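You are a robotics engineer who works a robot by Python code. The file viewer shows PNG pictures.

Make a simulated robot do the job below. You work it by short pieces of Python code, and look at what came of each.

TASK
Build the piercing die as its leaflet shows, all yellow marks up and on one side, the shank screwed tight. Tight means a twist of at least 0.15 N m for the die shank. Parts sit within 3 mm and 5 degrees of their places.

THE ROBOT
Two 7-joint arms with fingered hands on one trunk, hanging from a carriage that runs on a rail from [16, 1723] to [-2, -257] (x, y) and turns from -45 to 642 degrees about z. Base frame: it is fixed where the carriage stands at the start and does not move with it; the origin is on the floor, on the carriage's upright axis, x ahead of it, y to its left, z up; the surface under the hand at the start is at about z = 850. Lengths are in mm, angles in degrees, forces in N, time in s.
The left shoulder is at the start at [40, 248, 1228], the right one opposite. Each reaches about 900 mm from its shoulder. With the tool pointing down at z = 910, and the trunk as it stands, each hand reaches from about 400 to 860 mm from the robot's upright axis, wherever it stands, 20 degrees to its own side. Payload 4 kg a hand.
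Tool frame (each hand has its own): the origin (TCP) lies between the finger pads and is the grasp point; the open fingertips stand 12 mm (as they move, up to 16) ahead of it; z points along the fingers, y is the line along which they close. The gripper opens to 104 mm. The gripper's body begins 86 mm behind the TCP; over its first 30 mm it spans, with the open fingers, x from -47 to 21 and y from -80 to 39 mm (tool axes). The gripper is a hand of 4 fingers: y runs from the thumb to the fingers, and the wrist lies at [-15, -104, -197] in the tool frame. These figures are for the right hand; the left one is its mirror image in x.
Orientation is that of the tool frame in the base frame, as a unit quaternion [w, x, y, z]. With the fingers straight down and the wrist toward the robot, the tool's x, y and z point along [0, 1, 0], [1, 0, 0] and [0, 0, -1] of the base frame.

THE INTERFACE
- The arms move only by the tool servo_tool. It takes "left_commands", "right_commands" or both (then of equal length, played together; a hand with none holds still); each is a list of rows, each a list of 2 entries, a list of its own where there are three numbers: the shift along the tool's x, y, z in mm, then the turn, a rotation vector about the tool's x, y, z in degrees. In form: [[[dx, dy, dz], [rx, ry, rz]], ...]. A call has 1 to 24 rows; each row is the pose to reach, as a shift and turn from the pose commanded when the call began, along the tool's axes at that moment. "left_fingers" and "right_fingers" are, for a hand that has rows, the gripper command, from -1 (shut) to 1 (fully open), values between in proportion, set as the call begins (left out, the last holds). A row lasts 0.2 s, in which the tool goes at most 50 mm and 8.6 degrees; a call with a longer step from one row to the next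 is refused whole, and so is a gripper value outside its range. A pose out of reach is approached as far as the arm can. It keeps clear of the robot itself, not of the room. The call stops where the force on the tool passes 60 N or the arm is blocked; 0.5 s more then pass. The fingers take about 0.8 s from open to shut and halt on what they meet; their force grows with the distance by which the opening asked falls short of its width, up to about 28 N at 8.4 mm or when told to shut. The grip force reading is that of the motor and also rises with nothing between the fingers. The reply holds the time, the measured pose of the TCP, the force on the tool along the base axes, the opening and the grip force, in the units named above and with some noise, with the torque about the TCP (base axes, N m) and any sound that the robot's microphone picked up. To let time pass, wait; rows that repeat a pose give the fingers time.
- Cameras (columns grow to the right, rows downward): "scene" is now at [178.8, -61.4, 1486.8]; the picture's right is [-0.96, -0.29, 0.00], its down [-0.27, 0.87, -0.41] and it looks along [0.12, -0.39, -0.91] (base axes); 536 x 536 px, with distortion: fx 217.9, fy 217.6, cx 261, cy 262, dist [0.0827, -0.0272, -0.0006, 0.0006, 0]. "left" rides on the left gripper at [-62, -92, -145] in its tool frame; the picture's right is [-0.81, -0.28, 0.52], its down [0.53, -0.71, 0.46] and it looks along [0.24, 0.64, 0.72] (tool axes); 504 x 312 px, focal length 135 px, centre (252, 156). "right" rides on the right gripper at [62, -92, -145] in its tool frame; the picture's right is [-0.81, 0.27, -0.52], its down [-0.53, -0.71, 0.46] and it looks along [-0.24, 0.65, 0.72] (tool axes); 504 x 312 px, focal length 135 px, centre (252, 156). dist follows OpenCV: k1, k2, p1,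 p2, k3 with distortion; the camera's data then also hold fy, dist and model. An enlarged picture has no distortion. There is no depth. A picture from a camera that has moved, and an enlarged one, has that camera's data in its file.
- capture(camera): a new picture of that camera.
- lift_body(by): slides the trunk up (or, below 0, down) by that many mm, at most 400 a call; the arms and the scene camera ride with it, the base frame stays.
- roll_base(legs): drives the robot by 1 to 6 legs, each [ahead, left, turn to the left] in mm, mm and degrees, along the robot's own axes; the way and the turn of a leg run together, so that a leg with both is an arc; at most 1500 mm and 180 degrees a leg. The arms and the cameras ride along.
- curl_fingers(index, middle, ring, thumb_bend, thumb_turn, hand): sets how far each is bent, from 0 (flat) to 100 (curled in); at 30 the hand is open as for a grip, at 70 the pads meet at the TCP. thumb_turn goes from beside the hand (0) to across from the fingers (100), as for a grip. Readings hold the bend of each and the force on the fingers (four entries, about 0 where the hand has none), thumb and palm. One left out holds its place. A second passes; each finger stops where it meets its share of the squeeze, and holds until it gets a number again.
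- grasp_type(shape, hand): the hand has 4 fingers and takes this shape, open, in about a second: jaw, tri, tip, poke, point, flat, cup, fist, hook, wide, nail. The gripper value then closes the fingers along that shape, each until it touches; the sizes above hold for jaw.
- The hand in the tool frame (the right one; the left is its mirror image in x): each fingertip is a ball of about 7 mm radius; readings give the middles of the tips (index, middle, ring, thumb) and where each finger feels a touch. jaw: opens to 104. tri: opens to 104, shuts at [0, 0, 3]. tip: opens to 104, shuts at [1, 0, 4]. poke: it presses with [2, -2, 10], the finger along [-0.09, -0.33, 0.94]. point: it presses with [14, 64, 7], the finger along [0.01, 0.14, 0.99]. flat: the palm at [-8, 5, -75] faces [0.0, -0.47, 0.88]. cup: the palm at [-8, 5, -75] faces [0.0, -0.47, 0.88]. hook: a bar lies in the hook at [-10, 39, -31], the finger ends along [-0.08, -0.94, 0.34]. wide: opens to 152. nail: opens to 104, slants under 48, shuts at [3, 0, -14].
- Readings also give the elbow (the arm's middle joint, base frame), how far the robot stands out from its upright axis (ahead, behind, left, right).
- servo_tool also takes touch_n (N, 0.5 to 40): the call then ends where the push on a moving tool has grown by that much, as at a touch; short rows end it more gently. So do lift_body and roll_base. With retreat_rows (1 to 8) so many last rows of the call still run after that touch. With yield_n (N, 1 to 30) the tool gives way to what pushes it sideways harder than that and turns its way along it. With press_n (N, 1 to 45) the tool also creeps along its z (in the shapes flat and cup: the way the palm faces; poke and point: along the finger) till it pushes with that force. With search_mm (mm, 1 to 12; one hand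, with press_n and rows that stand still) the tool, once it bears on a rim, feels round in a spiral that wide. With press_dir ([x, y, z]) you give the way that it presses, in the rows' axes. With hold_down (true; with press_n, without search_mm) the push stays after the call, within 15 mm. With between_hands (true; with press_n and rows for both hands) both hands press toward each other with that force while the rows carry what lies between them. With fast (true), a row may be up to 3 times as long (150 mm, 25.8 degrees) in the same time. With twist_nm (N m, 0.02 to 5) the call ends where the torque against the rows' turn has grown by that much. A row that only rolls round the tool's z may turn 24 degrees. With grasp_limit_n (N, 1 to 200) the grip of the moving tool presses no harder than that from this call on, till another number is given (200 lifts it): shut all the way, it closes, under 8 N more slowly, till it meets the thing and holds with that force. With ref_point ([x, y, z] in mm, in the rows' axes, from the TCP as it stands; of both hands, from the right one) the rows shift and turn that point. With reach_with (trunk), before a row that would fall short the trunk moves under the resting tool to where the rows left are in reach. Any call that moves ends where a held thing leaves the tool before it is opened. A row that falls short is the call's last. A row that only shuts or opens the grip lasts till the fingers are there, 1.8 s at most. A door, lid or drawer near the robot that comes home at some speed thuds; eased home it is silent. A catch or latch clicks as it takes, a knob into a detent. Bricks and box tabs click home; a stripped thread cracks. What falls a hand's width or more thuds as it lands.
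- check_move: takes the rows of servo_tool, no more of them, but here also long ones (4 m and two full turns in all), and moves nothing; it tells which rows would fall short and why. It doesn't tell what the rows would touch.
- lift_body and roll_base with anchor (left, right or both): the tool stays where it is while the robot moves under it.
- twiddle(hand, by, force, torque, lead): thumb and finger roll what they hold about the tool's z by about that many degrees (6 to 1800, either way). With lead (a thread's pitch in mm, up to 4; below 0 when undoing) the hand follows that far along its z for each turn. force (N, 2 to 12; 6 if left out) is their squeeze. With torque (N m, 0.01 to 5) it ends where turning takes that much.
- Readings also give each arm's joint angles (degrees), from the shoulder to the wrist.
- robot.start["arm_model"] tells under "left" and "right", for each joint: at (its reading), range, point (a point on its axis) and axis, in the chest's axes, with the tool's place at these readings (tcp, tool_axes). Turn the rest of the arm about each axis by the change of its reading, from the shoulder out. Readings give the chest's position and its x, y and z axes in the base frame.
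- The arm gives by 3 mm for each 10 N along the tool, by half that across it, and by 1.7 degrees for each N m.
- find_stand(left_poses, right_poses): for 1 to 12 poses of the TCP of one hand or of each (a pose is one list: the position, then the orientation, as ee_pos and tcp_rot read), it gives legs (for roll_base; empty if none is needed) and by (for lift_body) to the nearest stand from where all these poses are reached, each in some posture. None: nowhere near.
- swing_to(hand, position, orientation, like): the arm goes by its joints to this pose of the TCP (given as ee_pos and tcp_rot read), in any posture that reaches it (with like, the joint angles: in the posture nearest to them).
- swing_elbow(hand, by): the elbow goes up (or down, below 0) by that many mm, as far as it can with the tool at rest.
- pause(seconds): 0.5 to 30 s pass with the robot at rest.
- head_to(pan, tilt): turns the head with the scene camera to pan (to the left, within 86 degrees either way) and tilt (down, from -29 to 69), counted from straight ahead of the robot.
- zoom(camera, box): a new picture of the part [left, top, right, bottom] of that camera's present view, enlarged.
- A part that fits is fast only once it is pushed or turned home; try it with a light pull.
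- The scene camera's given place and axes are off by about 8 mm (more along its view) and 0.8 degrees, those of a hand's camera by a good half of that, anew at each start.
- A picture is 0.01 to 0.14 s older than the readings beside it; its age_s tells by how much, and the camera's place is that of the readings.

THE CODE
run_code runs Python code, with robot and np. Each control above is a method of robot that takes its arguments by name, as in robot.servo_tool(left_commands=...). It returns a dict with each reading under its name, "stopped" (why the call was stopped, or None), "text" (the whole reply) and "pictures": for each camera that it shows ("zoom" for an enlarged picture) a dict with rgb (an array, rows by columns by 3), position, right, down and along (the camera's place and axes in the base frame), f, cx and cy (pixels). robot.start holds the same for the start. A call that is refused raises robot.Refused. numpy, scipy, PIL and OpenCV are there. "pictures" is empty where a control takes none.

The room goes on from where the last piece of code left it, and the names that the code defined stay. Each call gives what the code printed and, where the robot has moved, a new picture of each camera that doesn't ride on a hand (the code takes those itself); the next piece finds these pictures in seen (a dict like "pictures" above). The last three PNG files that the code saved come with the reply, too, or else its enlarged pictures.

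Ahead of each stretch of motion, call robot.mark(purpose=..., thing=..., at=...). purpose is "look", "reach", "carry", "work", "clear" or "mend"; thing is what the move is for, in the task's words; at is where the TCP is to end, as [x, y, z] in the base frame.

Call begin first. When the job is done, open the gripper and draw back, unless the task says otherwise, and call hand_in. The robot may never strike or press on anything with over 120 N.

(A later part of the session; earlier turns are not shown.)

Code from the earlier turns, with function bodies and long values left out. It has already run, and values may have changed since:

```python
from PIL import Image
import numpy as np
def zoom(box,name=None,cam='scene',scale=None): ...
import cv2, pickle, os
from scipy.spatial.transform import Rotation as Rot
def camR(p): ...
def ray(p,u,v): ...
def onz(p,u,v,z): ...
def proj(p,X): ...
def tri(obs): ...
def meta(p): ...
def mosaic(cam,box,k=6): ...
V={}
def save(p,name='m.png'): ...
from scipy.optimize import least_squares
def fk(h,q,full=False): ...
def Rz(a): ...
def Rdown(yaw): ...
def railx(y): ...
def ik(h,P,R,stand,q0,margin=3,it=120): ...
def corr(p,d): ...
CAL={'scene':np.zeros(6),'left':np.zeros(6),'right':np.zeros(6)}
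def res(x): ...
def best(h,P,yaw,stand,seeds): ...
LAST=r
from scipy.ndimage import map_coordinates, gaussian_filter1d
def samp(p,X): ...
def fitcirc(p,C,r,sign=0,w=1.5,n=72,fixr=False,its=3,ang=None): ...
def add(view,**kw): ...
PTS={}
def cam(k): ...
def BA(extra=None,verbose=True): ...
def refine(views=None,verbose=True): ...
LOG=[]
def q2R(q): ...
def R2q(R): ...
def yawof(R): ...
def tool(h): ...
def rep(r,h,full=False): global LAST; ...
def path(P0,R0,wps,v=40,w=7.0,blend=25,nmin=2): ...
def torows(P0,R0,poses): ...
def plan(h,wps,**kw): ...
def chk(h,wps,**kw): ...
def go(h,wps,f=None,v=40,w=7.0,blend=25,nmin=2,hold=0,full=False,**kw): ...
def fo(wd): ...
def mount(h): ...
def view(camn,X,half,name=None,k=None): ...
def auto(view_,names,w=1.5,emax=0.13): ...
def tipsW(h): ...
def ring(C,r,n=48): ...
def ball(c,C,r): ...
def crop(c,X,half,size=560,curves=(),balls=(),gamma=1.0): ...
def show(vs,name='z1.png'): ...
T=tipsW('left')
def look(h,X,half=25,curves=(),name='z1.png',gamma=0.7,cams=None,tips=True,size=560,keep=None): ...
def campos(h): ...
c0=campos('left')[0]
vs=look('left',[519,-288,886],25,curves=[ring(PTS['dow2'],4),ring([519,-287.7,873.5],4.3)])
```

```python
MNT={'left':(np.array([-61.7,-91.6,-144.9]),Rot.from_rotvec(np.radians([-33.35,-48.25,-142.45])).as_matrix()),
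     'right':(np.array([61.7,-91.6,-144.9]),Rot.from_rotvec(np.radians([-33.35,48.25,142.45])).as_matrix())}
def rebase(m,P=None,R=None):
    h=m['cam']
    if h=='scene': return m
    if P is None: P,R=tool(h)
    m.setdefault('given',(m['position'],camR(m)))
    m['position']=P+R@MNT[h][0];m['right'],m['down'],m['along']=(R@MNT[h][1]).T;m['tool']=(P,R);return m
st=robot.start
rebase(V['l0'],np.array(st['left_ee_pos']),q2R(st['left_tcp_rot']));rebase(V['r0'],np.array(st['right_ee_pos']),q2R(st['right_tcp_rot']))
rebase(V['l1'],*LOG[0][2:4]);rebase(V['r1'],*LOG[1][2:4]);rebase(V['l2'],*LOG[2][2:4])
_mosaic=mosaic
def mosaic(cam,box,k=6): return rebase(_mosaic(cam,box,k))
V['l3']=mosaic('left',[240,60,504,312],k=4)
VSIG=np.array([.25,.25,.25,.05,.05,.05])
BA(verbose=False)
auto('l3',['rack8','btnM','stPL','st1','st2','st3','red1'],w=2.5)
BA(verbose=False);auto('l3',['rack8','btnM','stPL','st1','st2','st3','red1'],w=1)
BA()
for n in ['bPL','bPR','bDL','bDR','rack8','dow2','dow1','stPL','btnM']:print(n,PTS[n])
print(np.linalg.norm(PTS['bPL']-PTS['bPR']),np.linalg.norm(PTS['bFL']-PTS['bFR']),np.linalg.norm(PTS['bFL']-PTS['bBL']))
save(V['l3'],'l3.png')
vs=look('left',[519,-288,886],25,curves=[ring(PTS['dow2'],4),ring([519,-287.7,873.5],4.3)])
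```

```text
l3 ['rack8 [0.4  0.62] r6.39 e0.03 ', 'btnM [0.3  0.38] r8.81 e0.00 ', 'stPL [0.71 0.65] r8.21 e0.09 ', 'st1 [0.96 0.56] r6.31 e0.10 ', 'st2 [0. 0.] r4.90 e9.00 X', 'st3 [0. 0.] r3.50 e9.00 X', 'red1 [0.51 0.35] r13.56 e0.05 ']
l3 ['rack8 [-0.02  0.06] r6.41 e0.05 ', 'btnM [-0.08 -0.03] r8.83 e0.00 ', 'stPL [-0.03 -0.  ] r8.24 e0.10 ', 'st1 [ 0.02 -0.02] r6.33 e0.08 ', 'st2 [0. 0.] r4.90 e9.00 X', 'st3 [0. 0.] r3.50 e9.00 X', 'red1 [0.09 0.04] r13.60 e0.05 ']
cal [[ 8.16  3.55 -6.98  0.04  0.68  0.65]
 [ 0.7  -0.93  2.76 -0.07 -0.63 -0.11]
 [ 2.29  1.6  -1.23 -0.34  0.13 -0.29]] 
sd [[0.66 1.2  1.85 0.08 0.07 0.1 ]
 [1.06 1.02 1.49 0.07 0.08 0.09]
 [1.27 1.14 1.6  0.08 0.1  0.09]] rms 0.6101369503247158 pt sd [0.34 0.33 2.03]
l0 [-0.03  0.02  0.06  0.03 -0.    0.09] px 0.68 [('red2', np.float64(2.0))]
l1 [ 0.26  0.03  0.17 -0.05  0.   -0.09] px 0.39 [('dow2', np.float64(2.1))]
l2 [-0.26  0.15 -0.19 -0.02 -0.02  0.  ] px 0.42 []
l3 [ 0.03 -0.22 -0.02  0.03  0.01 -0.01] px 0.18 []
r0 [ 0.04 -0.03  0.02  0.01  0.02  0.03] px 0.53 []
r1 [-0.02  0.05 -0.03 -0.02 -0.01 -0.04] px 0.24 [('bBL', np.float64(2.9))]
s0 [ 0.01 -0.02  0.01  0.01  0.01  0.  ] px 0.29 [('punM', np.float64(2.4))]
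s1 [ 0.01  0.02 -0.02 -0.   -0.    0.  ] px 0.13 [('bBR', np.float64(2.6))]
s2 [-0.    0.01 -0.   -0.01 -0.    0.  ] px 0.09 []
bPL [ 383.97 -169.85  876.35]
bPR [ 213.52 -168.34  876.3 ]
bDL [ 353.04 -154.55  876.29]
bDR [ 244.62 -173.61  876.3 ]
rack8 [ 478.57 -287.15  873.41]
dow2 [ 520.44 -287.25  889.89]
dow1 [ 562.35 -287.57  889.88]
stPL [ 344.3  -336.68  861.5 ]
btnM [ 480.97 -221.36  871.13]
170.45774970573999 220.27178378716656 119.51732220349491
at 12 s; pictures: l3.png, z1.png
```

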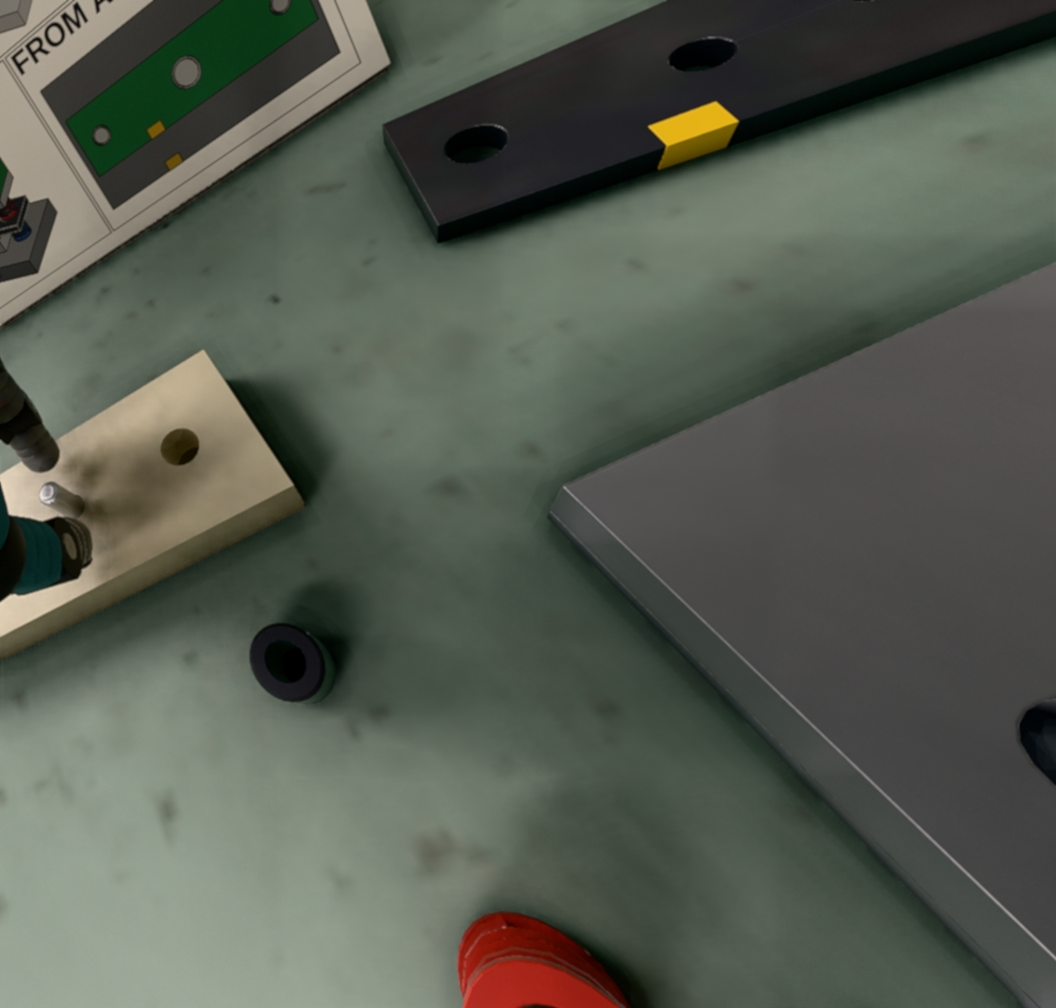

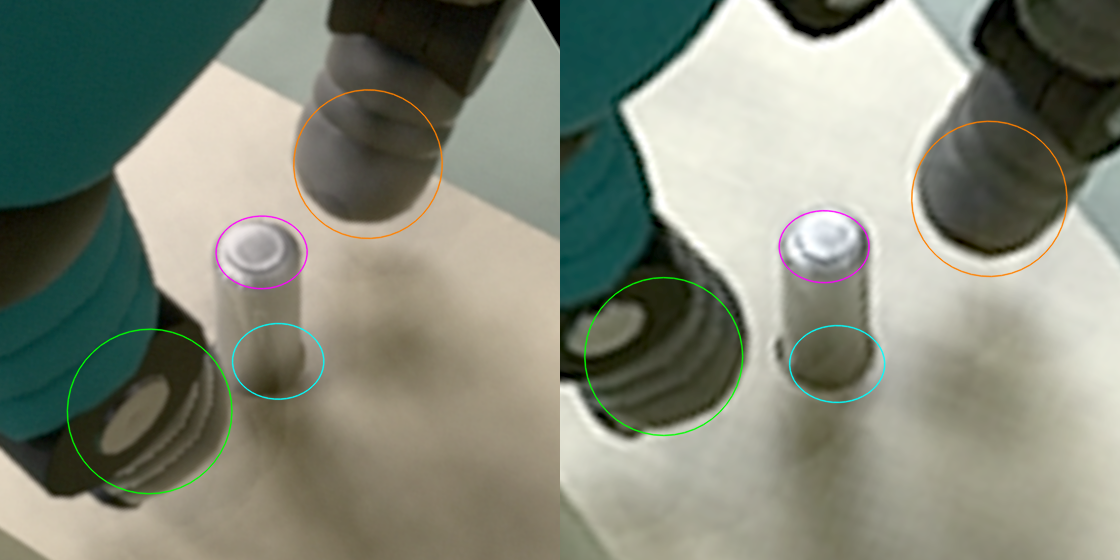

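```python
CMD={'left':(np.array([519.8,-288.7,888.5]),Rdown(-90)),'right':tool('right')}
def sync(h,a=1.0):
    P,R=tool(h);Pc,Rc=CMD[h]
    CMD[h]=(Pc+a*(P-Pc),Rc@Rot.from_rotvec(a*Rot.from_matrix(Rc.T@R).as_rotvec()).as_matrix())
def plan(h,wps,**kw):
    P0,R0=CMD[h];return torows(P0,R0,path(P0,R0,wps,**kw))
def run(h,poses,f=None,full=False,a=0.2,**kw):
    poses=list(poses)
    while poses:
        ch,poses=poses[:24],poses[24:];P0,R0=CMD[h]
        arg={h+'_commands':torows(P0,R0,ch)}
        if f is not None:arg[h+'_fingers']=float(f)
        r=rep(robot.servo_tool(**arg,**kw),h,full)
        CMD[h]=(np.array(ch[-1][0],float),ch[-1][1])
        e=tool(h)[0]-CMD[h][0]
        if r['stopped'] or 'press_n' in kw or 'yield_n' in kw or np.linalg.norm(e)>5:
            sync(h);print('   (resync, err',e,')')
            if r['stopped']: break
        else:
            print('   err',e)
            if np.linalg.norm(r[h+'_wrist_force'])<2.5: sync(h,a)
    return r
def go(h,wps,f=None,v=40,w=7.0,blend=25,nmin=2,hold=0,full=False,**kw):
    poses=path(*CMD[h],wps,v=v,w=w,blend=blend,nmin=nmin);poses+=[poses[-1]]*hold
    return run(h,poses,f,full,**kw)
def grip(h,f,n=1,**kw): return run(h,[CMD[h]]*n,f,full=True,a=0,**kw)
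def up(h,dz,**kw): return go(h,[(CMD[h][0]+[0,0,dz],None)],**kw)
grip('left',-1,grasp_limit_n=12)
vs=look('left',[520,-287,886],25,curves=[ring(PTS['dow2'],4),ring([520.4,-287.3,873.5],4.3)])
```

```text
t13.9 left [ 520.4 -288.4  888.4] yaw -90.0 tilt [0.   0.11] F [0.3, -0.2, 0.1] T [-0.01, -0.03, -0.01] w 5.4 g 11.8 ff [11.2, 0.0, 0.0, 0.0, 11.1, 0.0] | stop: None
   > left_touch: [[-0.2, 3.5, 4.3], -, -, [0.0, -6.0, 1.2]]
   > left joints allow a turn about the tool's z of: [60.0, -130.0]
   tips [[-1.3, 7.7, 4.1], [8.2, -3.2, -52.6], [25.1, -6.3, -61.4], [0.8, -10.5, 2.2]] q [48.4, 19.7, -43.4, 73.8, 51.2, -65.4, -12.5] elb [444.3, 152.6, 1040.1] chest [0.9, 126.2, 1229.2]
   err [ 0.6  0.3 -0.1]
at 14 s; pictures: scene, z1.png
```

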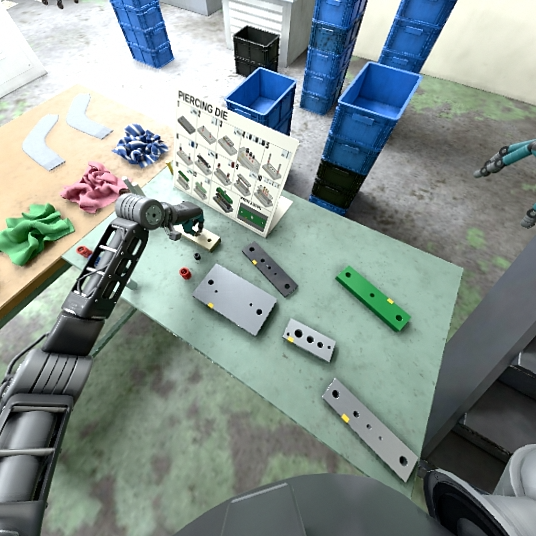

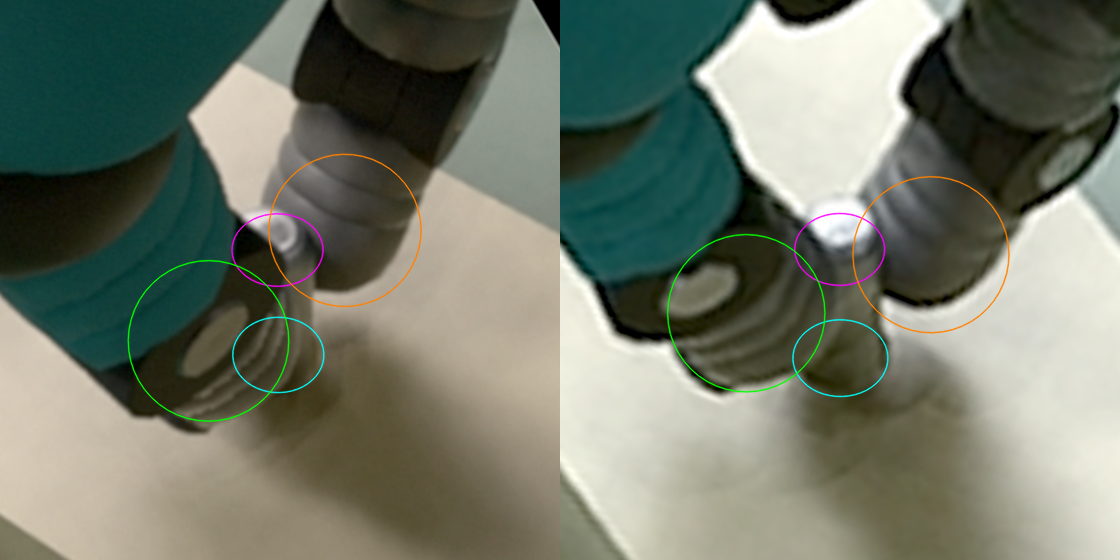

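```python
robot.mark(purpose='carry',thing='first dowel',at=[353,-155,890])
P=CMD['left'][0]
wps=[(P+[0,0,55],None),([353.0,-155.8,945],None),([353.0,-155.8,922],None)]
chk('left',wps)
go('left',[(P+[0,0,24],None)],v=12)
go('left',wps,full=True,blend=15)
vs=look('left',[353,-155,897],35,curves=[ring(PTS['bDL'],4.25)],keep='4')
```

```text
every row is in reach
left fingertips at the last pose, as now bent (base frame): [[353.0, -162.0, 917.0], [362.0, -152.0, 974.0], [378.0, -148.0, 982.0], [354.0, -145.0, 919.0]]
t15.0 left [ 520.5 -290.1  912.8] yaw -90.0 tilt [0.11 0.11] F [-0.3, -0.7, -0.4] T [0.0, 0.01, 0.01] w 5.4 g 11.7 ff [11.2, 0.0, 0.0, 0.0, 11.2, 0.0] | stop: None
   > left_touch: [[-0.1, 2.7, 3.2], -, -, [0.1, -4.7, 1.9]]
   > left joints allow a turn about the tool's z of: [60.0, -130.0]
   err [ 0.7 -1.4  0.3]
t17.2 left [ 355.  -154.1  920.3] yaw -90.0 tilt [0.11 0.11] F [0.3, 0.8, 0.9] T [-0.01, 0.03, 0.02] w 5.4 g 12.0 ff [11.0, 0.0, 0.0, 0.1, 11.1, 0.0] | stop: None
   > left_touch: [[-0.8, 2.8, 4.8], -, -, [-0.1, -4.9, 2.0]]
   > left joints allow a turn about the tool's z of: [200.0, -70.0]
   tips [[-1.3, 7.7, 4.1], [7.7, -1.4, -59.3], [24.7, -3.4, -66.1], [0.8, -10.5, 2.2]] q [29.4, 35.1, -44.3, 123.5, 40.1, -77.6, 14.8] elb [435.8, 275.4, 996.2] chest [0.9, 126.2, 1229.2]
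   err [ 2.   1.7 -1.7]
at 17 s; pictures: scene, z1.png
```

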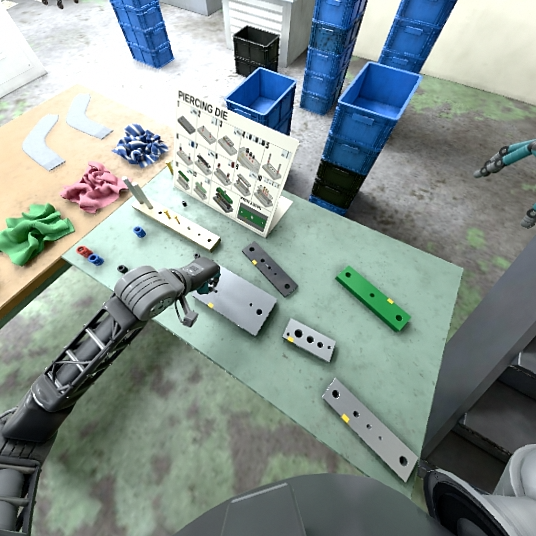

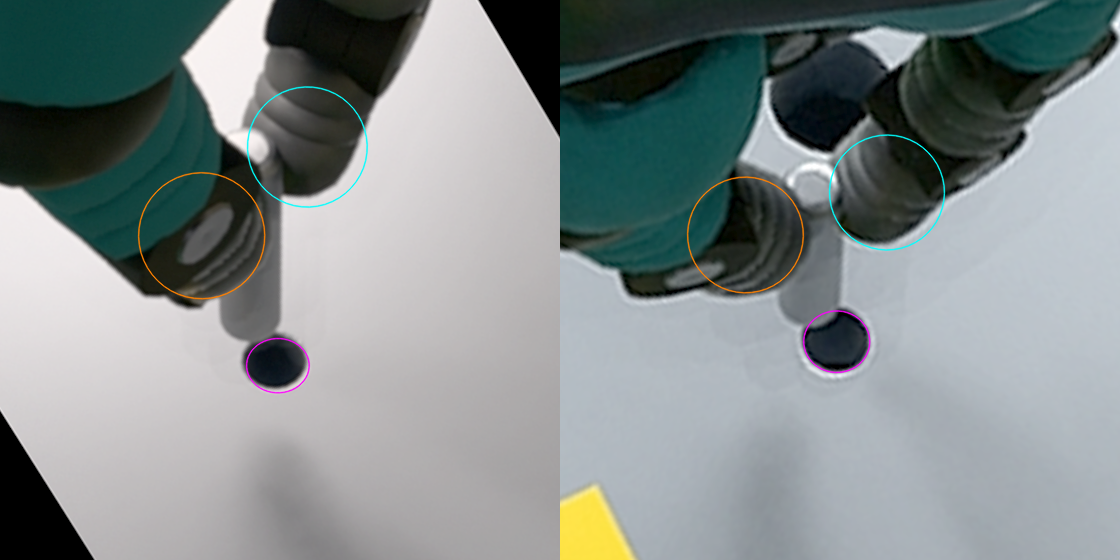

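```python
V['l4']=mosaic('left',[225,60,504,312],k=5)
nm=['bPL','bDL','bDR','bPR','stPR','st1','st2','st3']
auto('l4',nm,w=2);auto('s4',['bDL'])
BA(verbose=False);auto('l4',nm,w=1);BA()
for n in ['bPL','bPR','bDL','bDR','dow2','dow1']:print(n,PTS[n])
print(np.linalg.norm(PTS['bPL']-PTS['bPR']))
def cylpts(c,B,ax,r,s0,s1,arc=True,ch=0.0,n=14,sides=(1,-1)):
    """silhouette samples of a cylinder: B bottom centre, ax up axis; returns points and outward dirs"""
    d=B-c['position'];d/=np.linalg.norm(d);a=np.cross(d,ax);a/=np.linalg.norm(a);b=np.cross(a,ax);b*=-np.sign(b@d)  # b toward camera
    P=[];N=[]
    for sg in sides:
        for s in np.linspace(s0,s1,n): P.append(B+ax*s+sg*r*a);N.append(sg*a)
    if arc:
        for t in np.radians(np.linspace(-55,55,n)):
            u=np.cos(t)*b+np.sin(t)*a;P.append(B+ax*ch+r*u);N.append(u)
    return np.array(P),np.array(N)
def edges(c,P,N,w):
    rr=np.arange(-w-0.4,w+0.4,0.04);S=samp(c,P[:,None,:]+N[:,None,:]*rr[None,:,None])
    g=np.nan_to_num(np.linalg.norm(gaussian_filter1d(S,4,axis=1,order=1),axis=2));g[:,:10]=0;g[:,-10:]=0
    k=g.argmax(1);ok=(k>10)&(k<len(rr)-11)&(g.max(1)>0.25)
    return P+N*rr[k][:,None],ok
def axv(t): v=np.array([np.tan(np.radians(t[0])),np.tan(np.radians(t[1])),1.]);return v/np.linalg.norm(v)
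def fitcyl(cs,B,r,span,tilt=(0,0),w=1.2,prior=(3,3,3,3,3,0.15),top=None,arc=True,sides=None):
    x=np.r_[B,tilt,r].astype(float);x0=x.copy()
    for it in range(4):
        E=[]
        for i,c in enumerate(cs):
            sp=span[i] if np.ndim(span)>1 else span
            P,N=cylpts(c,x[:3],axv(x[3:5]),x[5],*sp,arc=arc);Q,ok=edges(c,P,N,w if it<1 else w/2)
            n2=proj(c,P+N*0.1)-proj(c,P);tg=np.zeros_like(n2)
            d=Q-c['position'];d/=np.linalg.norm(d,axis=1)[:,None]
            T=np.array([axv(x[3:5])]*len(P))
            if arc: T[28:]=np.cross(N[28:],axv(x[3:5]))
            nn=np.cross(d,T);nn/=np.linalg.norm(nn,axis=1)[:,None];E.append((c,sp,Q,nn,ok))
        def f(x):
            o=[((cylpts(c,x[:3],axv(x[3:5]),x[5],*sp,arc=arc)[0]-Q)*nn).sum(1)[ok]/0.15 for c,sp,Q,nn,ok in E]
            o.append((x-x0)/prior)
            if top is not None:
                a=axv(x[3:5]);o.append(((x[:3]+a*(top[2]-x[2])/a[2])[:2]-top[:2])/0.3)
            return np.concatenate(o)
        s=least_squares(f,x,loss='cauchy');x=s.x
    print('cyl bottom',x[:3],'tilt',x[3:5],'r %.2f'%x[5],'res %.2f'%(np.median(np.abs(s.fun))*0.15),'n',[int(e[4].sum()) for e in E])
    return x
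def cylcurves(c,x,L):
    a=axv(x[3:5]);P,N=cylpts(c,x[:3],a,x[5],0,L,n=14);return [P[:14],P[14:28],P[28:]]
def pinch(h,idx=(0,3)):
    T=tipsW(h);return (T[list(idx[:-1])].mean(0)+T[idx[-1]])/2
cs=[cam('l4'),cam('s4')]
x=fitcyl(cs,[355,-151.7,885],3.85,(1,12),top=pinch('left'));print(pinch('left'))
show([crop(c,[354,-153,893],25,curves=cylcurves(c,x,30)+[ring(PTS['bDL'],4.25)]) for c in cs])
```

```text
l4 ['bPL [-1.07 -0.54] r8.19 e0.35 X', 'bDL [ 0.78 -0.28] r4.22 e0.05 ', 'bDR [ 0.85 -0.41] r4.25 e0.05 ', 'bPR [ 0.88 -0.4 ] r8.19 e0.05 ', 'stPR [ 0.98 -0.46] r8.28 e0.11 ', 'st1 [ 0.78 -0.77] r6.21 e0.09 ', 'st2 [ 0.78 -0.63] r4.76 e0.09 ', 'st3 [ 0.73 -0.68] r3.34 e0.10 ']
s4 ['bDL [0.24 0.  ] r4.36 e0.07 ']
l4 ['bPL [-1.24  0.13] r8.16 e0.21 X', 'bDL [-0.01  0.09] r4.22 e0.05 ', 'bDR [ 0.02 -0.01] r4.25 e0.05 ', 'bPR [ 0.03 -0.01] r8.19 e0.05 ', 'stPR [0.1  0.02] r8.26 e0.11 ', 'st1 [-0.08 -0.08] r6.20 e0.09 ', 'st2 [-0.05 -0.03] r4.76 e0.08 ', 'st3 [-0.08 -0.07] r3.33 e0.10 ']
cal [[ 7.93  3.58 -6.72  0.05  0.72  0.69]
 [ 0.8  -1.21  2.79 -0.05 -0.58 -0.08]
 [ 2.05  1.56 -1.41 -0.37  0.16 -0.27]] 
sd [[0.61 1.17 1.85 0.08 0.06 0.08]
 [1.05 0.99 1.48 0.06 0.06 0.07]
 [1.27 1.11 1.6  0.07 0.09 0.08]] rms 0.6075519711720242 pt sd [0.34 0.31 2.02]
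l0 [ 0.02  0.04  0.1   0.03 -0.    0.1 ] px 0.69 []
l1 [ 0.25  0.12  0.27 -0.06 -0.02 -0.08] px 0.36 [('dow2', np.float64(2.0))]
l2 [-0.4   0.13 -0.12 -0.01 -0.04 -0.  ] px 0.37 []
l3 [-0.11 -0.26  0.02  0.04 -0.   -0.01] px 0.20 []
l4 [ 0.19 -0.08 -0.24 -0.01  0.06 -0.  ] px 0.21 []
r0 [0.07 0.   0.01 0.   0.02 0.02] px 0.52 [('tabFL', np.float64(2.0))]
r1 [-0.05  0.01 -0.02 -0.01 -0.02 -0.03] px 0.24 [('bBL', np.float64(2.9))]
s0 [ 0.01 -0.02  0.01  0.01  0.01  0.  ] px 0.26 [('punM', np.float64(2.4))]
s1 [ 0.    0.01 -0.02  0.   -0.01  0.  ] px 0.11 [('bBR', np.float64(2.6))]
s2 [-0.01  0.01 -0.   -0.   -0.    0.  ] px 0.09 []
s4 [ 0.02  0.02  0.   -0.01  0.01 -0.  ] px 0.02 []
bPL [ 383.89 -170.08  876.56]
bPR [ 213.58 -168.46  876.5 ]
bDL [ 352.99 -154.76  876.48]
bDR [ 244.65 -173.74  876.5 ]
dow2 [ 520.16 -287.5   890.13]
dow1 [ 562.04 -287.85  890.12]
170.31329354094507
cyl bottom [ 354.82 -151.85  884.17] tilt [-0.03 -1.26] r 3.85 res 0.07 n [27, 30]
[ 354.76 -152.69  917.15]
at 17 s; pictures: z1.png
```

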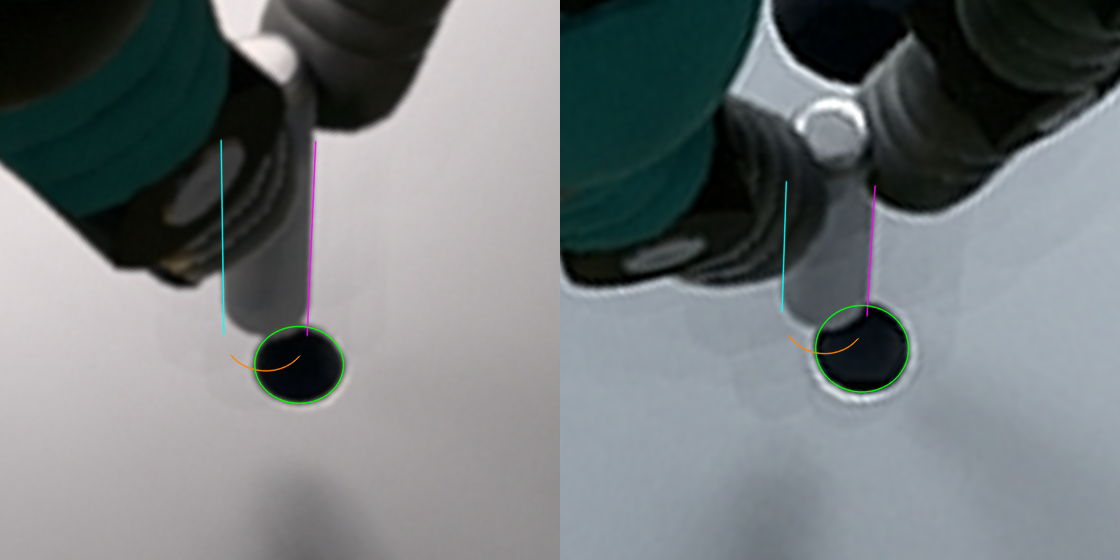

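```python
x=fitcyl(cs,[354.8,-152,890],3.85,(1,10),tilt=(0,-1.2),top=pinch('left'));print(pinch('left'),tool('left')[0])
show([crop(c,[354,-153,893],25,curves=cylcurves(c,x,30)+[ring(PTS['bDL'],4.25)]) for c in cs])
```

```text
cyl bottom [ 354.82 -151.99  889.88] tilt [ 0.23 -1.51] r 3.86 res 0.06 n [36, 36]
[ 354.76 -152.69  917.15] [ 355.  -154.1  920.3]
at 17 s; pictures: z1.png
```

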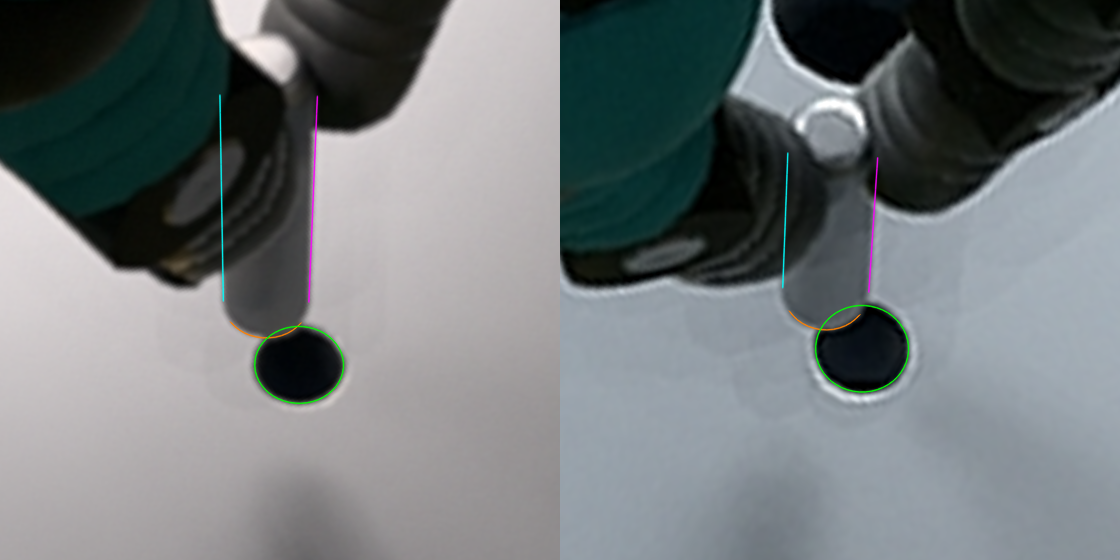

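```python
def fine(h,T,R=None,gain=1.0,**kw):
    P,Rm=tool(h);Pc,Rc=CMD[h]
    kw.setdefault('v',15)
    return go(h,[(Pc+gain*(np.array(T,float)-P),Rc if R is None else R@Rm.T@Rc)],**kw)
fine('left',[353.2,-156.8,910.3],full=True)
```

```text
t18.1 left [ 351.7 -156.8  910. ] yaw -90.0 tilt [0.   0.11] F [-0.5, 0.2, 0.3] T [0.01, -0.02, 0.0] w 5.4 g 11.7 ff [11.0, 0.0, 0.0, 0.0, 11.1, 0.0] | stop: None
   > left_touch: [[-1.1, 3.1, 3.9], -, -, [0.5, -5.2, 2.1]]
   > left joints allow a turn about the tool's z of: [200.0, -70.0]
   tips [[-1.3, 7.7, 4.1], [7.7, -1.4, -59.3], [24.7, -3.4, -66.1], [0.8, -10.5, 2.2]] q [28.7, 34.7, -45.1, 122.8, 38.9, -76.5, 14.7] elb [434.2, 273.0, 993.6] chest [0.9, 126.2, 1229.2]
   err [ 0.1   1.36 -1.66]
at 18 s; pictures: scene
```

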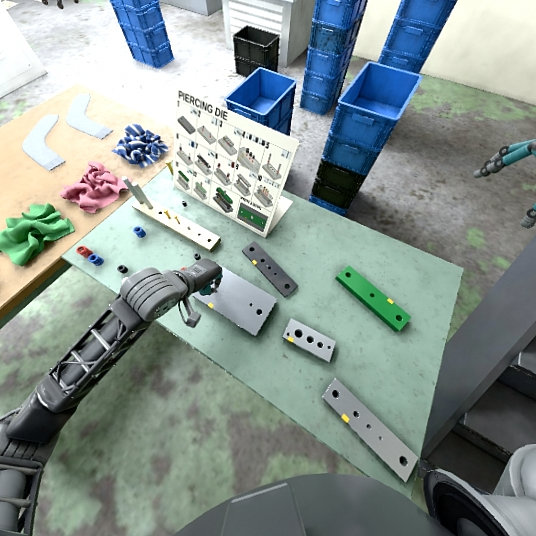

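```python
P,R=CMD['left']
run('left',[(P+[1.2,0,0],R),(P+[1.2,0,-1],R),(P+[1.2,0,-3],R),(P+[1.2,0,-5],R),(P+[1.2,0,-8],R)],touch_n=4,full=True)
vs=look('left',[353,-155,886],25,curves=[ring(PTS['bDL'],4.25)])
```

```text
t19.5 left [ 353.3 -157.3  903.5] yaw -90.0 tilt [0.11 0.11] F [-0.4, 0.0, -1.3] T [0.0, -0.01, 0.01] w 5.2 g 5.7 ff [4.9, 0.0, 0.0, 0.0, 4.9, 0.0] | stop: None
   > left_touch: [[-1.3, 3.9, 4.1], -, -, [-1.0, -4.7, 2.6]]
   > left joints allow a turn about the tool's z of: [200.0, -70.0]
   tips [[-1.3, 7.7, 4.1], [8.1, -2.1, -57.7], [25.9, -5.0, -65.2], [-1.9, -10.5, 3.2]] q [28.1, 34.8, -45.4, 121.9, 38.4, -75.3, 14.2] elb [432.6, 277.6, 992.7] chest [0.8, 126.2, 1229.2]
   err [0.48 0.59 0.17]
at 20 s; pictures: scene, z1.png
```

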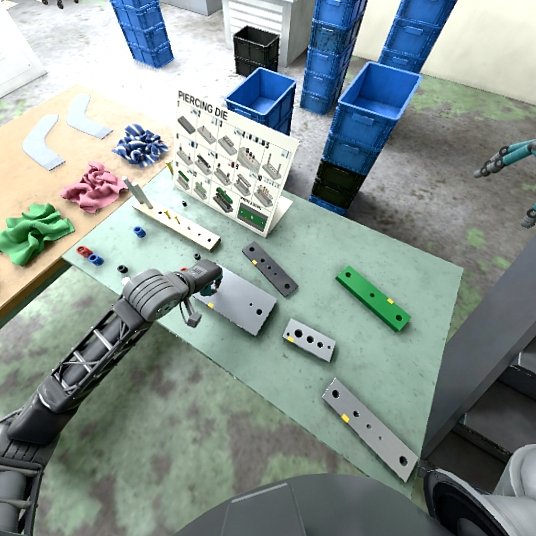

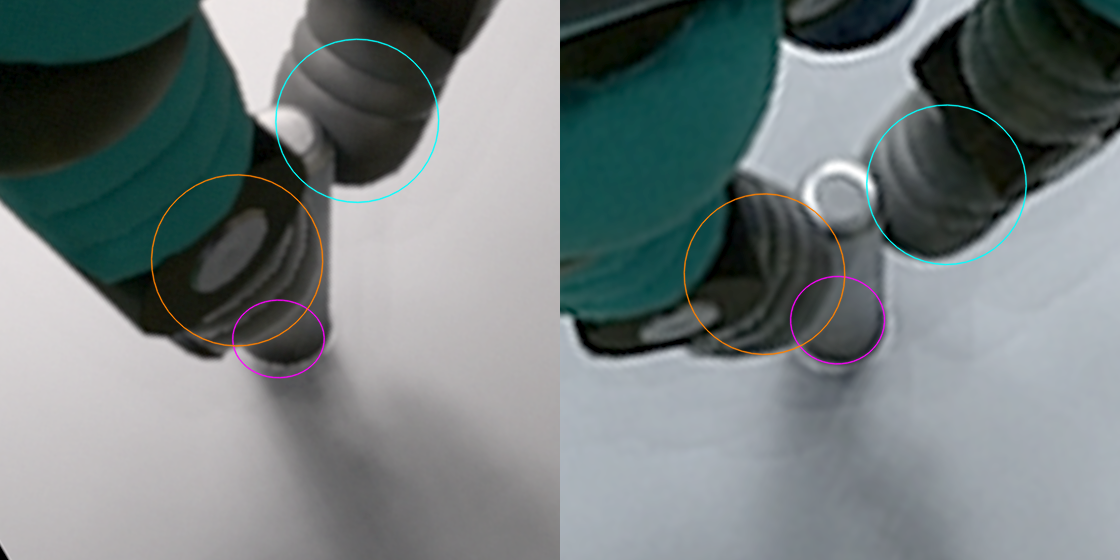

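```python
def down(h,dz,step=2.5,**kw):
    P,R=CMD[h];n=int(np.ceil(dz/step))
    return run(h,[(P-[0,0,dz*(i+1)/n],R) for i in range(n)],**kw)
robot.mark(purpose='work',thing='first dowel',at=[353,-157,891])
down('left',13.5,touch_n=4,full=True)
vs=look('left',[353,-155,884],25,curves=[ring(PTS['bDL'],4.25)])
```

```text
t21.2 left [ 352.5 -156.9  890.5] yaw -90.0 tilt [0.   0.11] F [0.2, 2.3, 1.8] T [0.0, 0.01, 0.0] w 3.0 g 12.0 ff [9.0, 0.1, 0.0, 0.1, 11.2, 0.0] | stop: None
   > left_touch: [[-1.4, 1.6, 3.3], -, -, [0.1, -6.2, 2.6]]
   > left joints allow a turn about the tool's z of: [200.0, -90.0]
   tips [[-1.5, 6.2, 4.2], [8.4, -2.1, -59.1], [24.7, -4.2, -66.1], [-1.8, -11.0, 2.7]] q [27.2, 34.7, -46.1, 121.0, 37.4, -73.9, 13.9] elb [428.4, 279.7, 989.6] chest [0.9, 126.4, 1229.2]
   err [-0.42  0.87  0.64]
at 21 s; pictures: scene, z1.png
```

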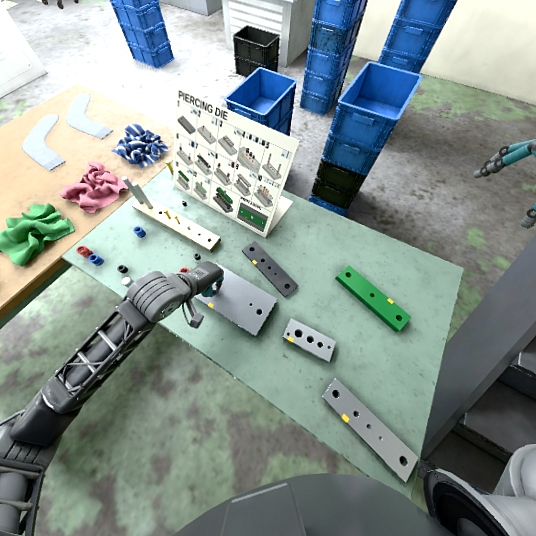

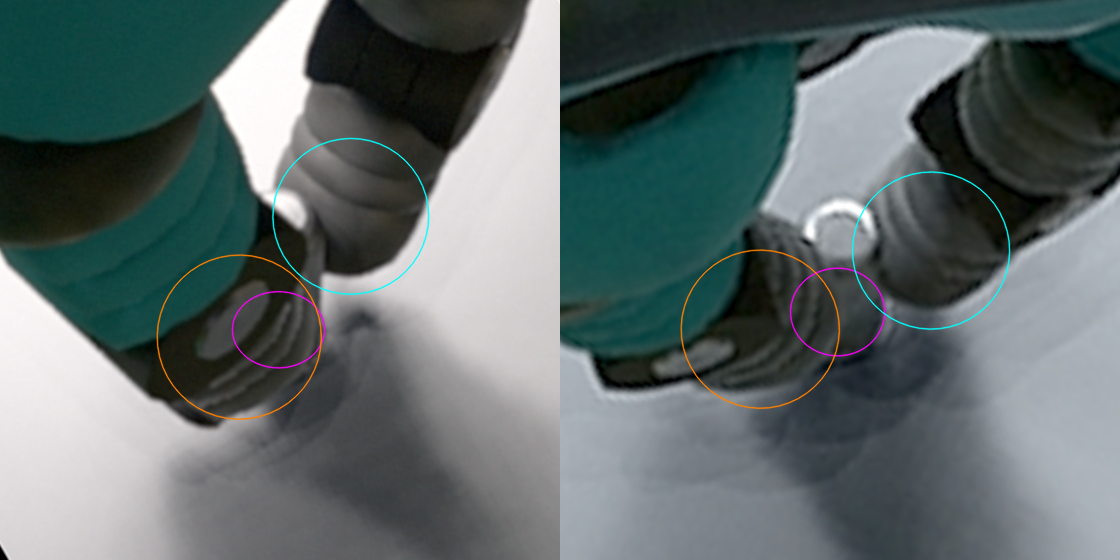

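```python
P,R=CMD['left']
run('left',[(P+[0,0.4,-1.2],R),(P+[0,0.6,-2.4],R),(P+[0,0.6,-2.4],R)],touch_n=8,full=True)
vs=look('left',[353,-155,884],25,curves=[ring(PTS['bDL'],4.25),ring(PTS['bDL']+[0,0,14],3.0)])
```

```text
t22.4 left [ 352.1 -157.   888. ] yaw -90.0 tilt [0.   0.11] F [-0.3, 2.4, 3.4] T [0.0, 0.01, 0.01] w 3.9 g 11.8 ff [8.2, 0.0, 0.0, 0.1, 9.7, 0.0] | stop: None
   > left_touch: [[-1.6, 2.0, 3.4], -, -, [-0.4, -6.3, 3.3]]
   > left joints allow a turn about the tool's z of: [200.0, -90.0]
   tips [[-1.5, 6.2, 4.2], [7.4, -1.8, -57.3], [24.7, -4.2, -66.1], [-1.8, -11.0, 2.7]] q [26.9, 34.7, -46.2, 120.8, 37.2, -73.4, 13.8] elb [433.2, 280.5, 989.5] chest [0.9, 126.4, 1229.2]
   err [-0.82  0.17  0.54]
at 22 s; pictures: scene, z1.png
```

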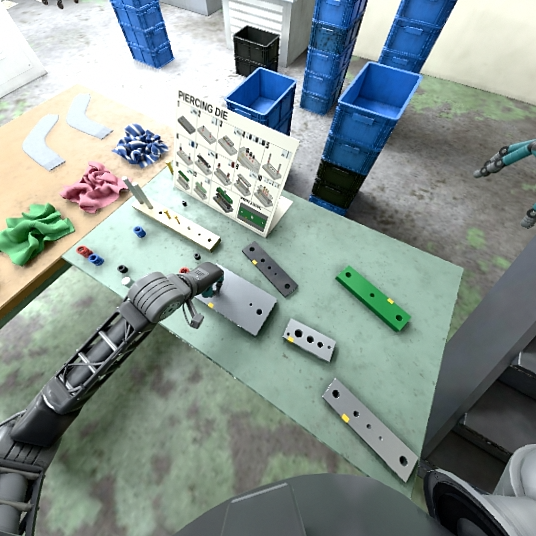

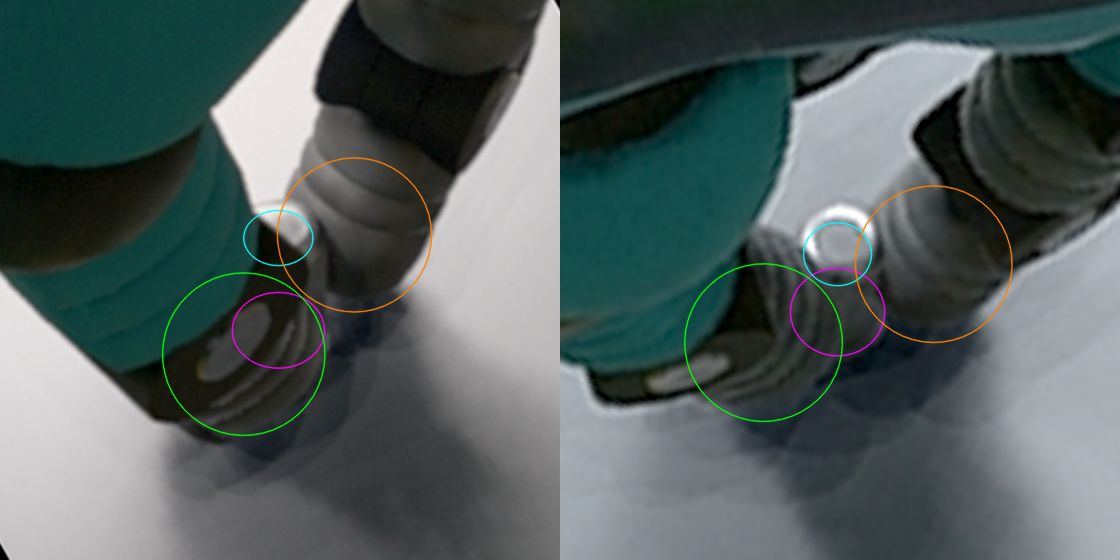

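```python
def dep(k,n,r,ds,half=12,gamma=0.4): return crop(cam(k),PTS[n]-[0,0,6],half,size=400,curves=[ring(PTS[n]-[0,0,d],r) for d in ds],gamma=gamma)
vs=[dep('s0','bDR',4.2,[16]),dep('s1','bDR',4.2,[16]),dep('s1','bPR',8.15,[20],half=14)]
a=np.vstack([np.hstack([v['rgb'] for v in vs]),np.hstack([v['draw'] for v in vs])]);Image.fromarray(a).save('z1.png')
```

```text
at 22 s; pictures: z1.png
```

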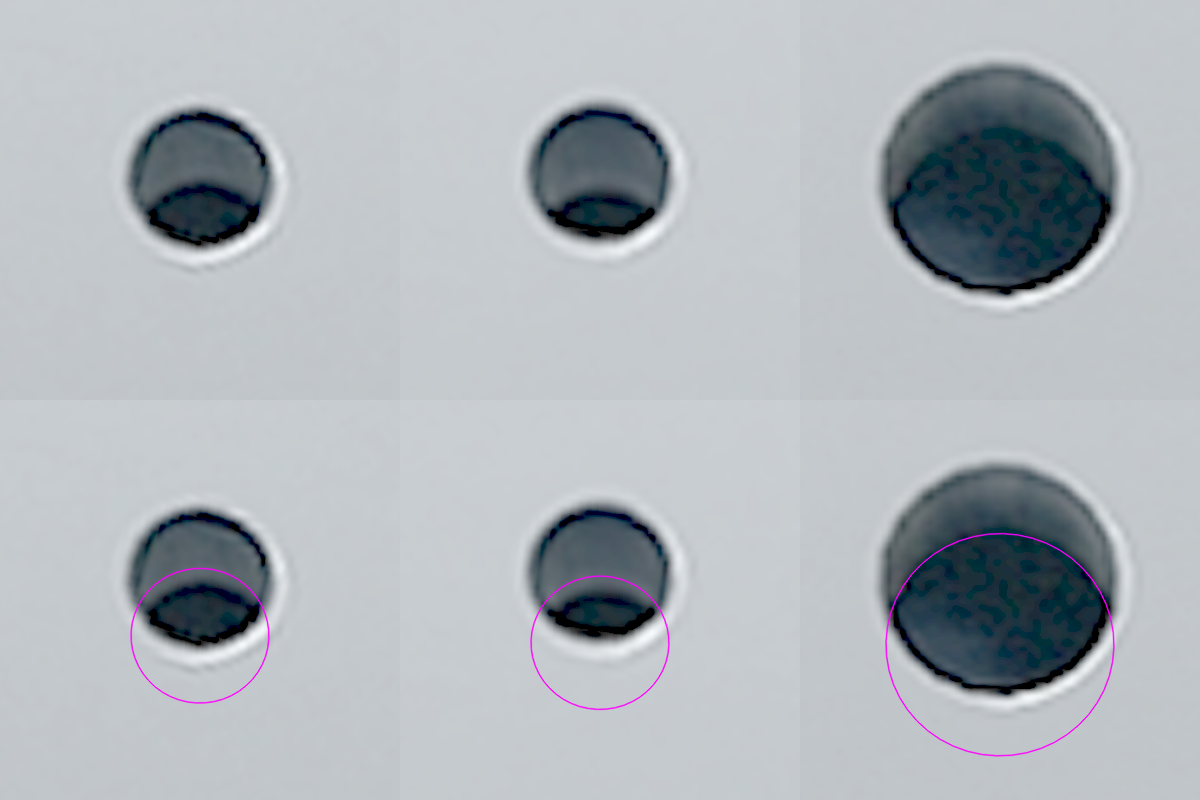

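```python
HIST=[]
_rep=rep
def rep(r,h,full=False):
    HIST.append({k:v for k,v in r.items() if k!='pictures'});return _rep(r,h,full)
def _rep(r,h,full=False):
    global LAST
    LAST=r
    R=q2R(r[h+'_tcp_rot'])
    print('t%.1f'%r['time'],h,np.array(r[h+'_ee_pos']),'yaw %.1f'%yawof(R),'tilt',np.degrees(R[:2,2]),'F',r[h+'_wrist_force'],'T',r[h+'_torque'],'w',r[h+'_gripper_width'],'g',r[h+'_grasp_force'],'ff',r[h+'_finger forces'],'| stop:',r['stopped'])
    known={'time','left_','right_','trunk travel','robot x','stands out','chest ','head pan','left joints allow','right joints allow'}
    for ln in r['text'].split('\n'):
        if not any(ln.startswith(k) for k in known) or (full and '_touch' in ln): print('   >',ln)
    if full: print('   tips',r[h+'_fingertips'],'q',r[h+'_joint angles'],'chest',r['chest position'])
    return r
robot.mark(purpose='clear',thing='first dowel',at=[353,-157,925])
grip('left',fo(22))
P=CMD['left'][0]
robot.mark(purpose='reach',thing='second dowel',at=[562,-288.7,889.5])
D=PTS['dow1']
go('left',[(P+[0,0,50],None),([D[0],D[1]-1,945],None),([D[0],D[1]-1,903],None)],blend=18,full=True)
v1=look('left',D,30,curves=[ring(D,3.85),ring(D-[0,0,16.5],4.2)],keep='5')
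m=view('scene',PTS['bDL'],30);c=corr(m,CAL['scene']);show([crop(c,PTS['bDL']+[0,0,8],20,curves=[ring(PTS['bDL'],4.25),ring(PTS['bDL']+[0,0,16],2.6)])],'z2.png')
```

```text
t23.9 left [ 352.1 -157.3  887.6] yaw -90.0 tilt [0.   0.11] F [-0.8, 0.1, 0.0] T [-0.01, 0.01, -0.01] w 23.8 g 0.0 ff [0.1, 0.1, 0.2, 0.0, 0.1, 0.0] | stop: None
   tips [[0.1, 18.0, 4.5], [9.1, -3.2, -48.5], [25.6, -6.0, -55.1], [-0.3, -19.1, 3.1]] q [26.9, 34.7, -46.2, 120.8, 37.2, -73.4, 13.8] chest [0.9, 126.2, 1229.2]
   err [-0.82 -0.13  0.14]
t26.6 left [ 562.4 -290.1  903.5] yaw -90.0 tilt [0.   0.11] F [-0.2, -0.2, -0.4] T [0.0, -0.01, -0.02] w 23.7 g 0.0 ff [0.0, 0.0, 0.0, 0.1, 0.0, 0.0] | stop: None
   tips [[0.1, 18.0, 4.5], [8.8, -2.9, -48.1], [25.6, -6.0, -55.1], [-0.3, -19.1, 3.1]] q [52.5, 19.1, -41.6, 66.1, 54.8, -65.7, -18.8] chest [0.8, 126.2, 1229.1]
   err [ 0.36 -1.25  0.5 ]
at 27 s; pictures: scene, z1.png, z2.png
```

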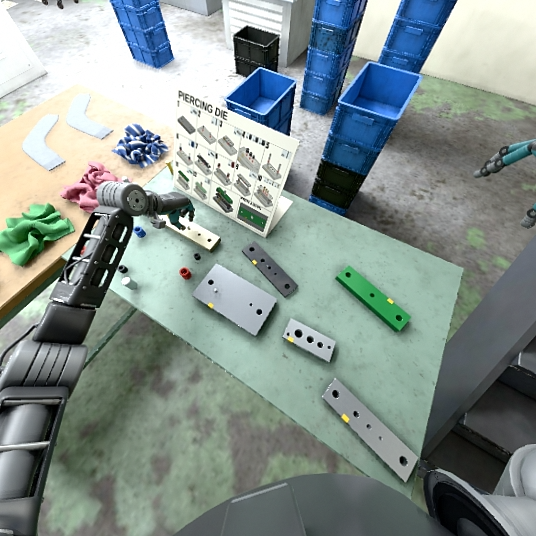

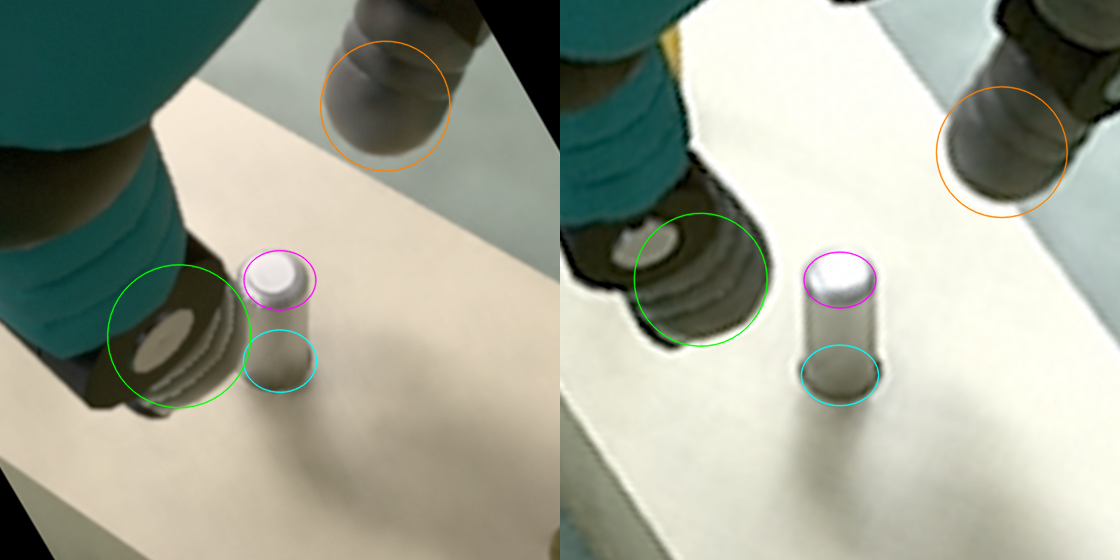

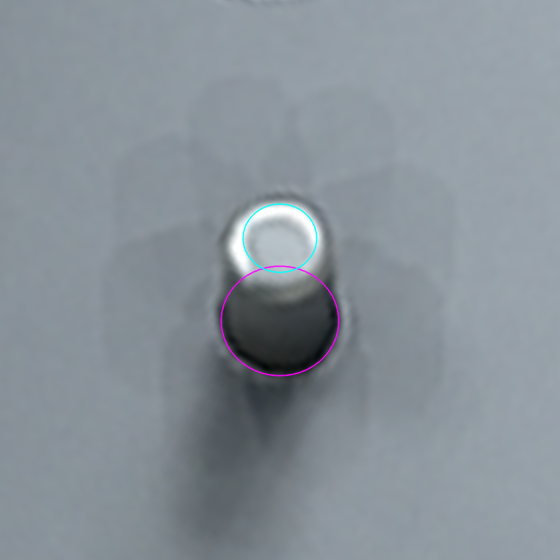

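```python
fine('left',[562.3,-289.1,889.0],gain=1.0)
e=tool('left')[0]-[562.3,-288.8,889]
print(e)
if abs(e[0])<1.1 and abs(e[1])<1.8:
    grip('left',-1,grasp_limit_n=12)
    robot.mark(purpose='carry',thing='second dowel',at=[244.7,-175.7,888])
    P=CMD['left'][0];H=PTS['bDR']
    wps=[(P+[0,0,58],None),([H[0],H[1]-2,948],Rdown(-100)),([H[0],H[1]-2,919],None)]
    chk('left',wps)
```

```text
t27.6 left [ 560.7 -289.   887.9] yaw -90.0 tilt [0.   0.11] F [-0.1, 0.7, 0.5] T [0.0, 0.0, -0.03] w 23.7 g 0.0 ff [0.0, 0.0, 0.0, 0.1, 0.0, 0.1] | stop: None
   err [-1.31 -0.9  -0.7 ]
[-1.6 -0.2 -1.1]
at 28 s; pictures: scene
```

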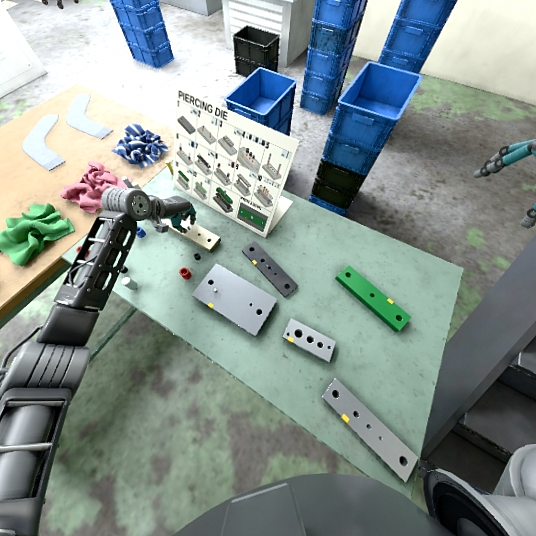

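```python
fine('left',[562.3,-288.8,888.8],gain=0.8)
e=tool('left')[0]-[562.3,-288.8,889]
print(e)
if abs(e[0])<1.1 and abs(e[1])<1.8:
    grip('left',-1,grasp_limit_n=12)
    robot.mark(purpose='carry',thing='second dowel',at=[244.7,-175.7,888])
    P=CMD['left'][0];H=PTS['bDR']
    wps=[(P+[0,0,58],None),([H[0],H[1]-2,948],Rdown(-100)),([H[0],H[1]-2,919],None)]
    chk('left',wps)
```

```text
t28.5 left [ 563.9 -289.9  888.5] yaw -90.0 tilt [0.   0.11] F [0.3, -0.3, -0.2] T [-0.01, 0.0, 0.04] w 23.7 g 0.0 ff [0.1, 0.1, 0.0, 0.0, 0.0, 0.1] | stop: None
   err [ 0.87 -1.78 -0.68]
[ 1.6 -1.1 -0.5]
at 29 s; pictures: scene
```

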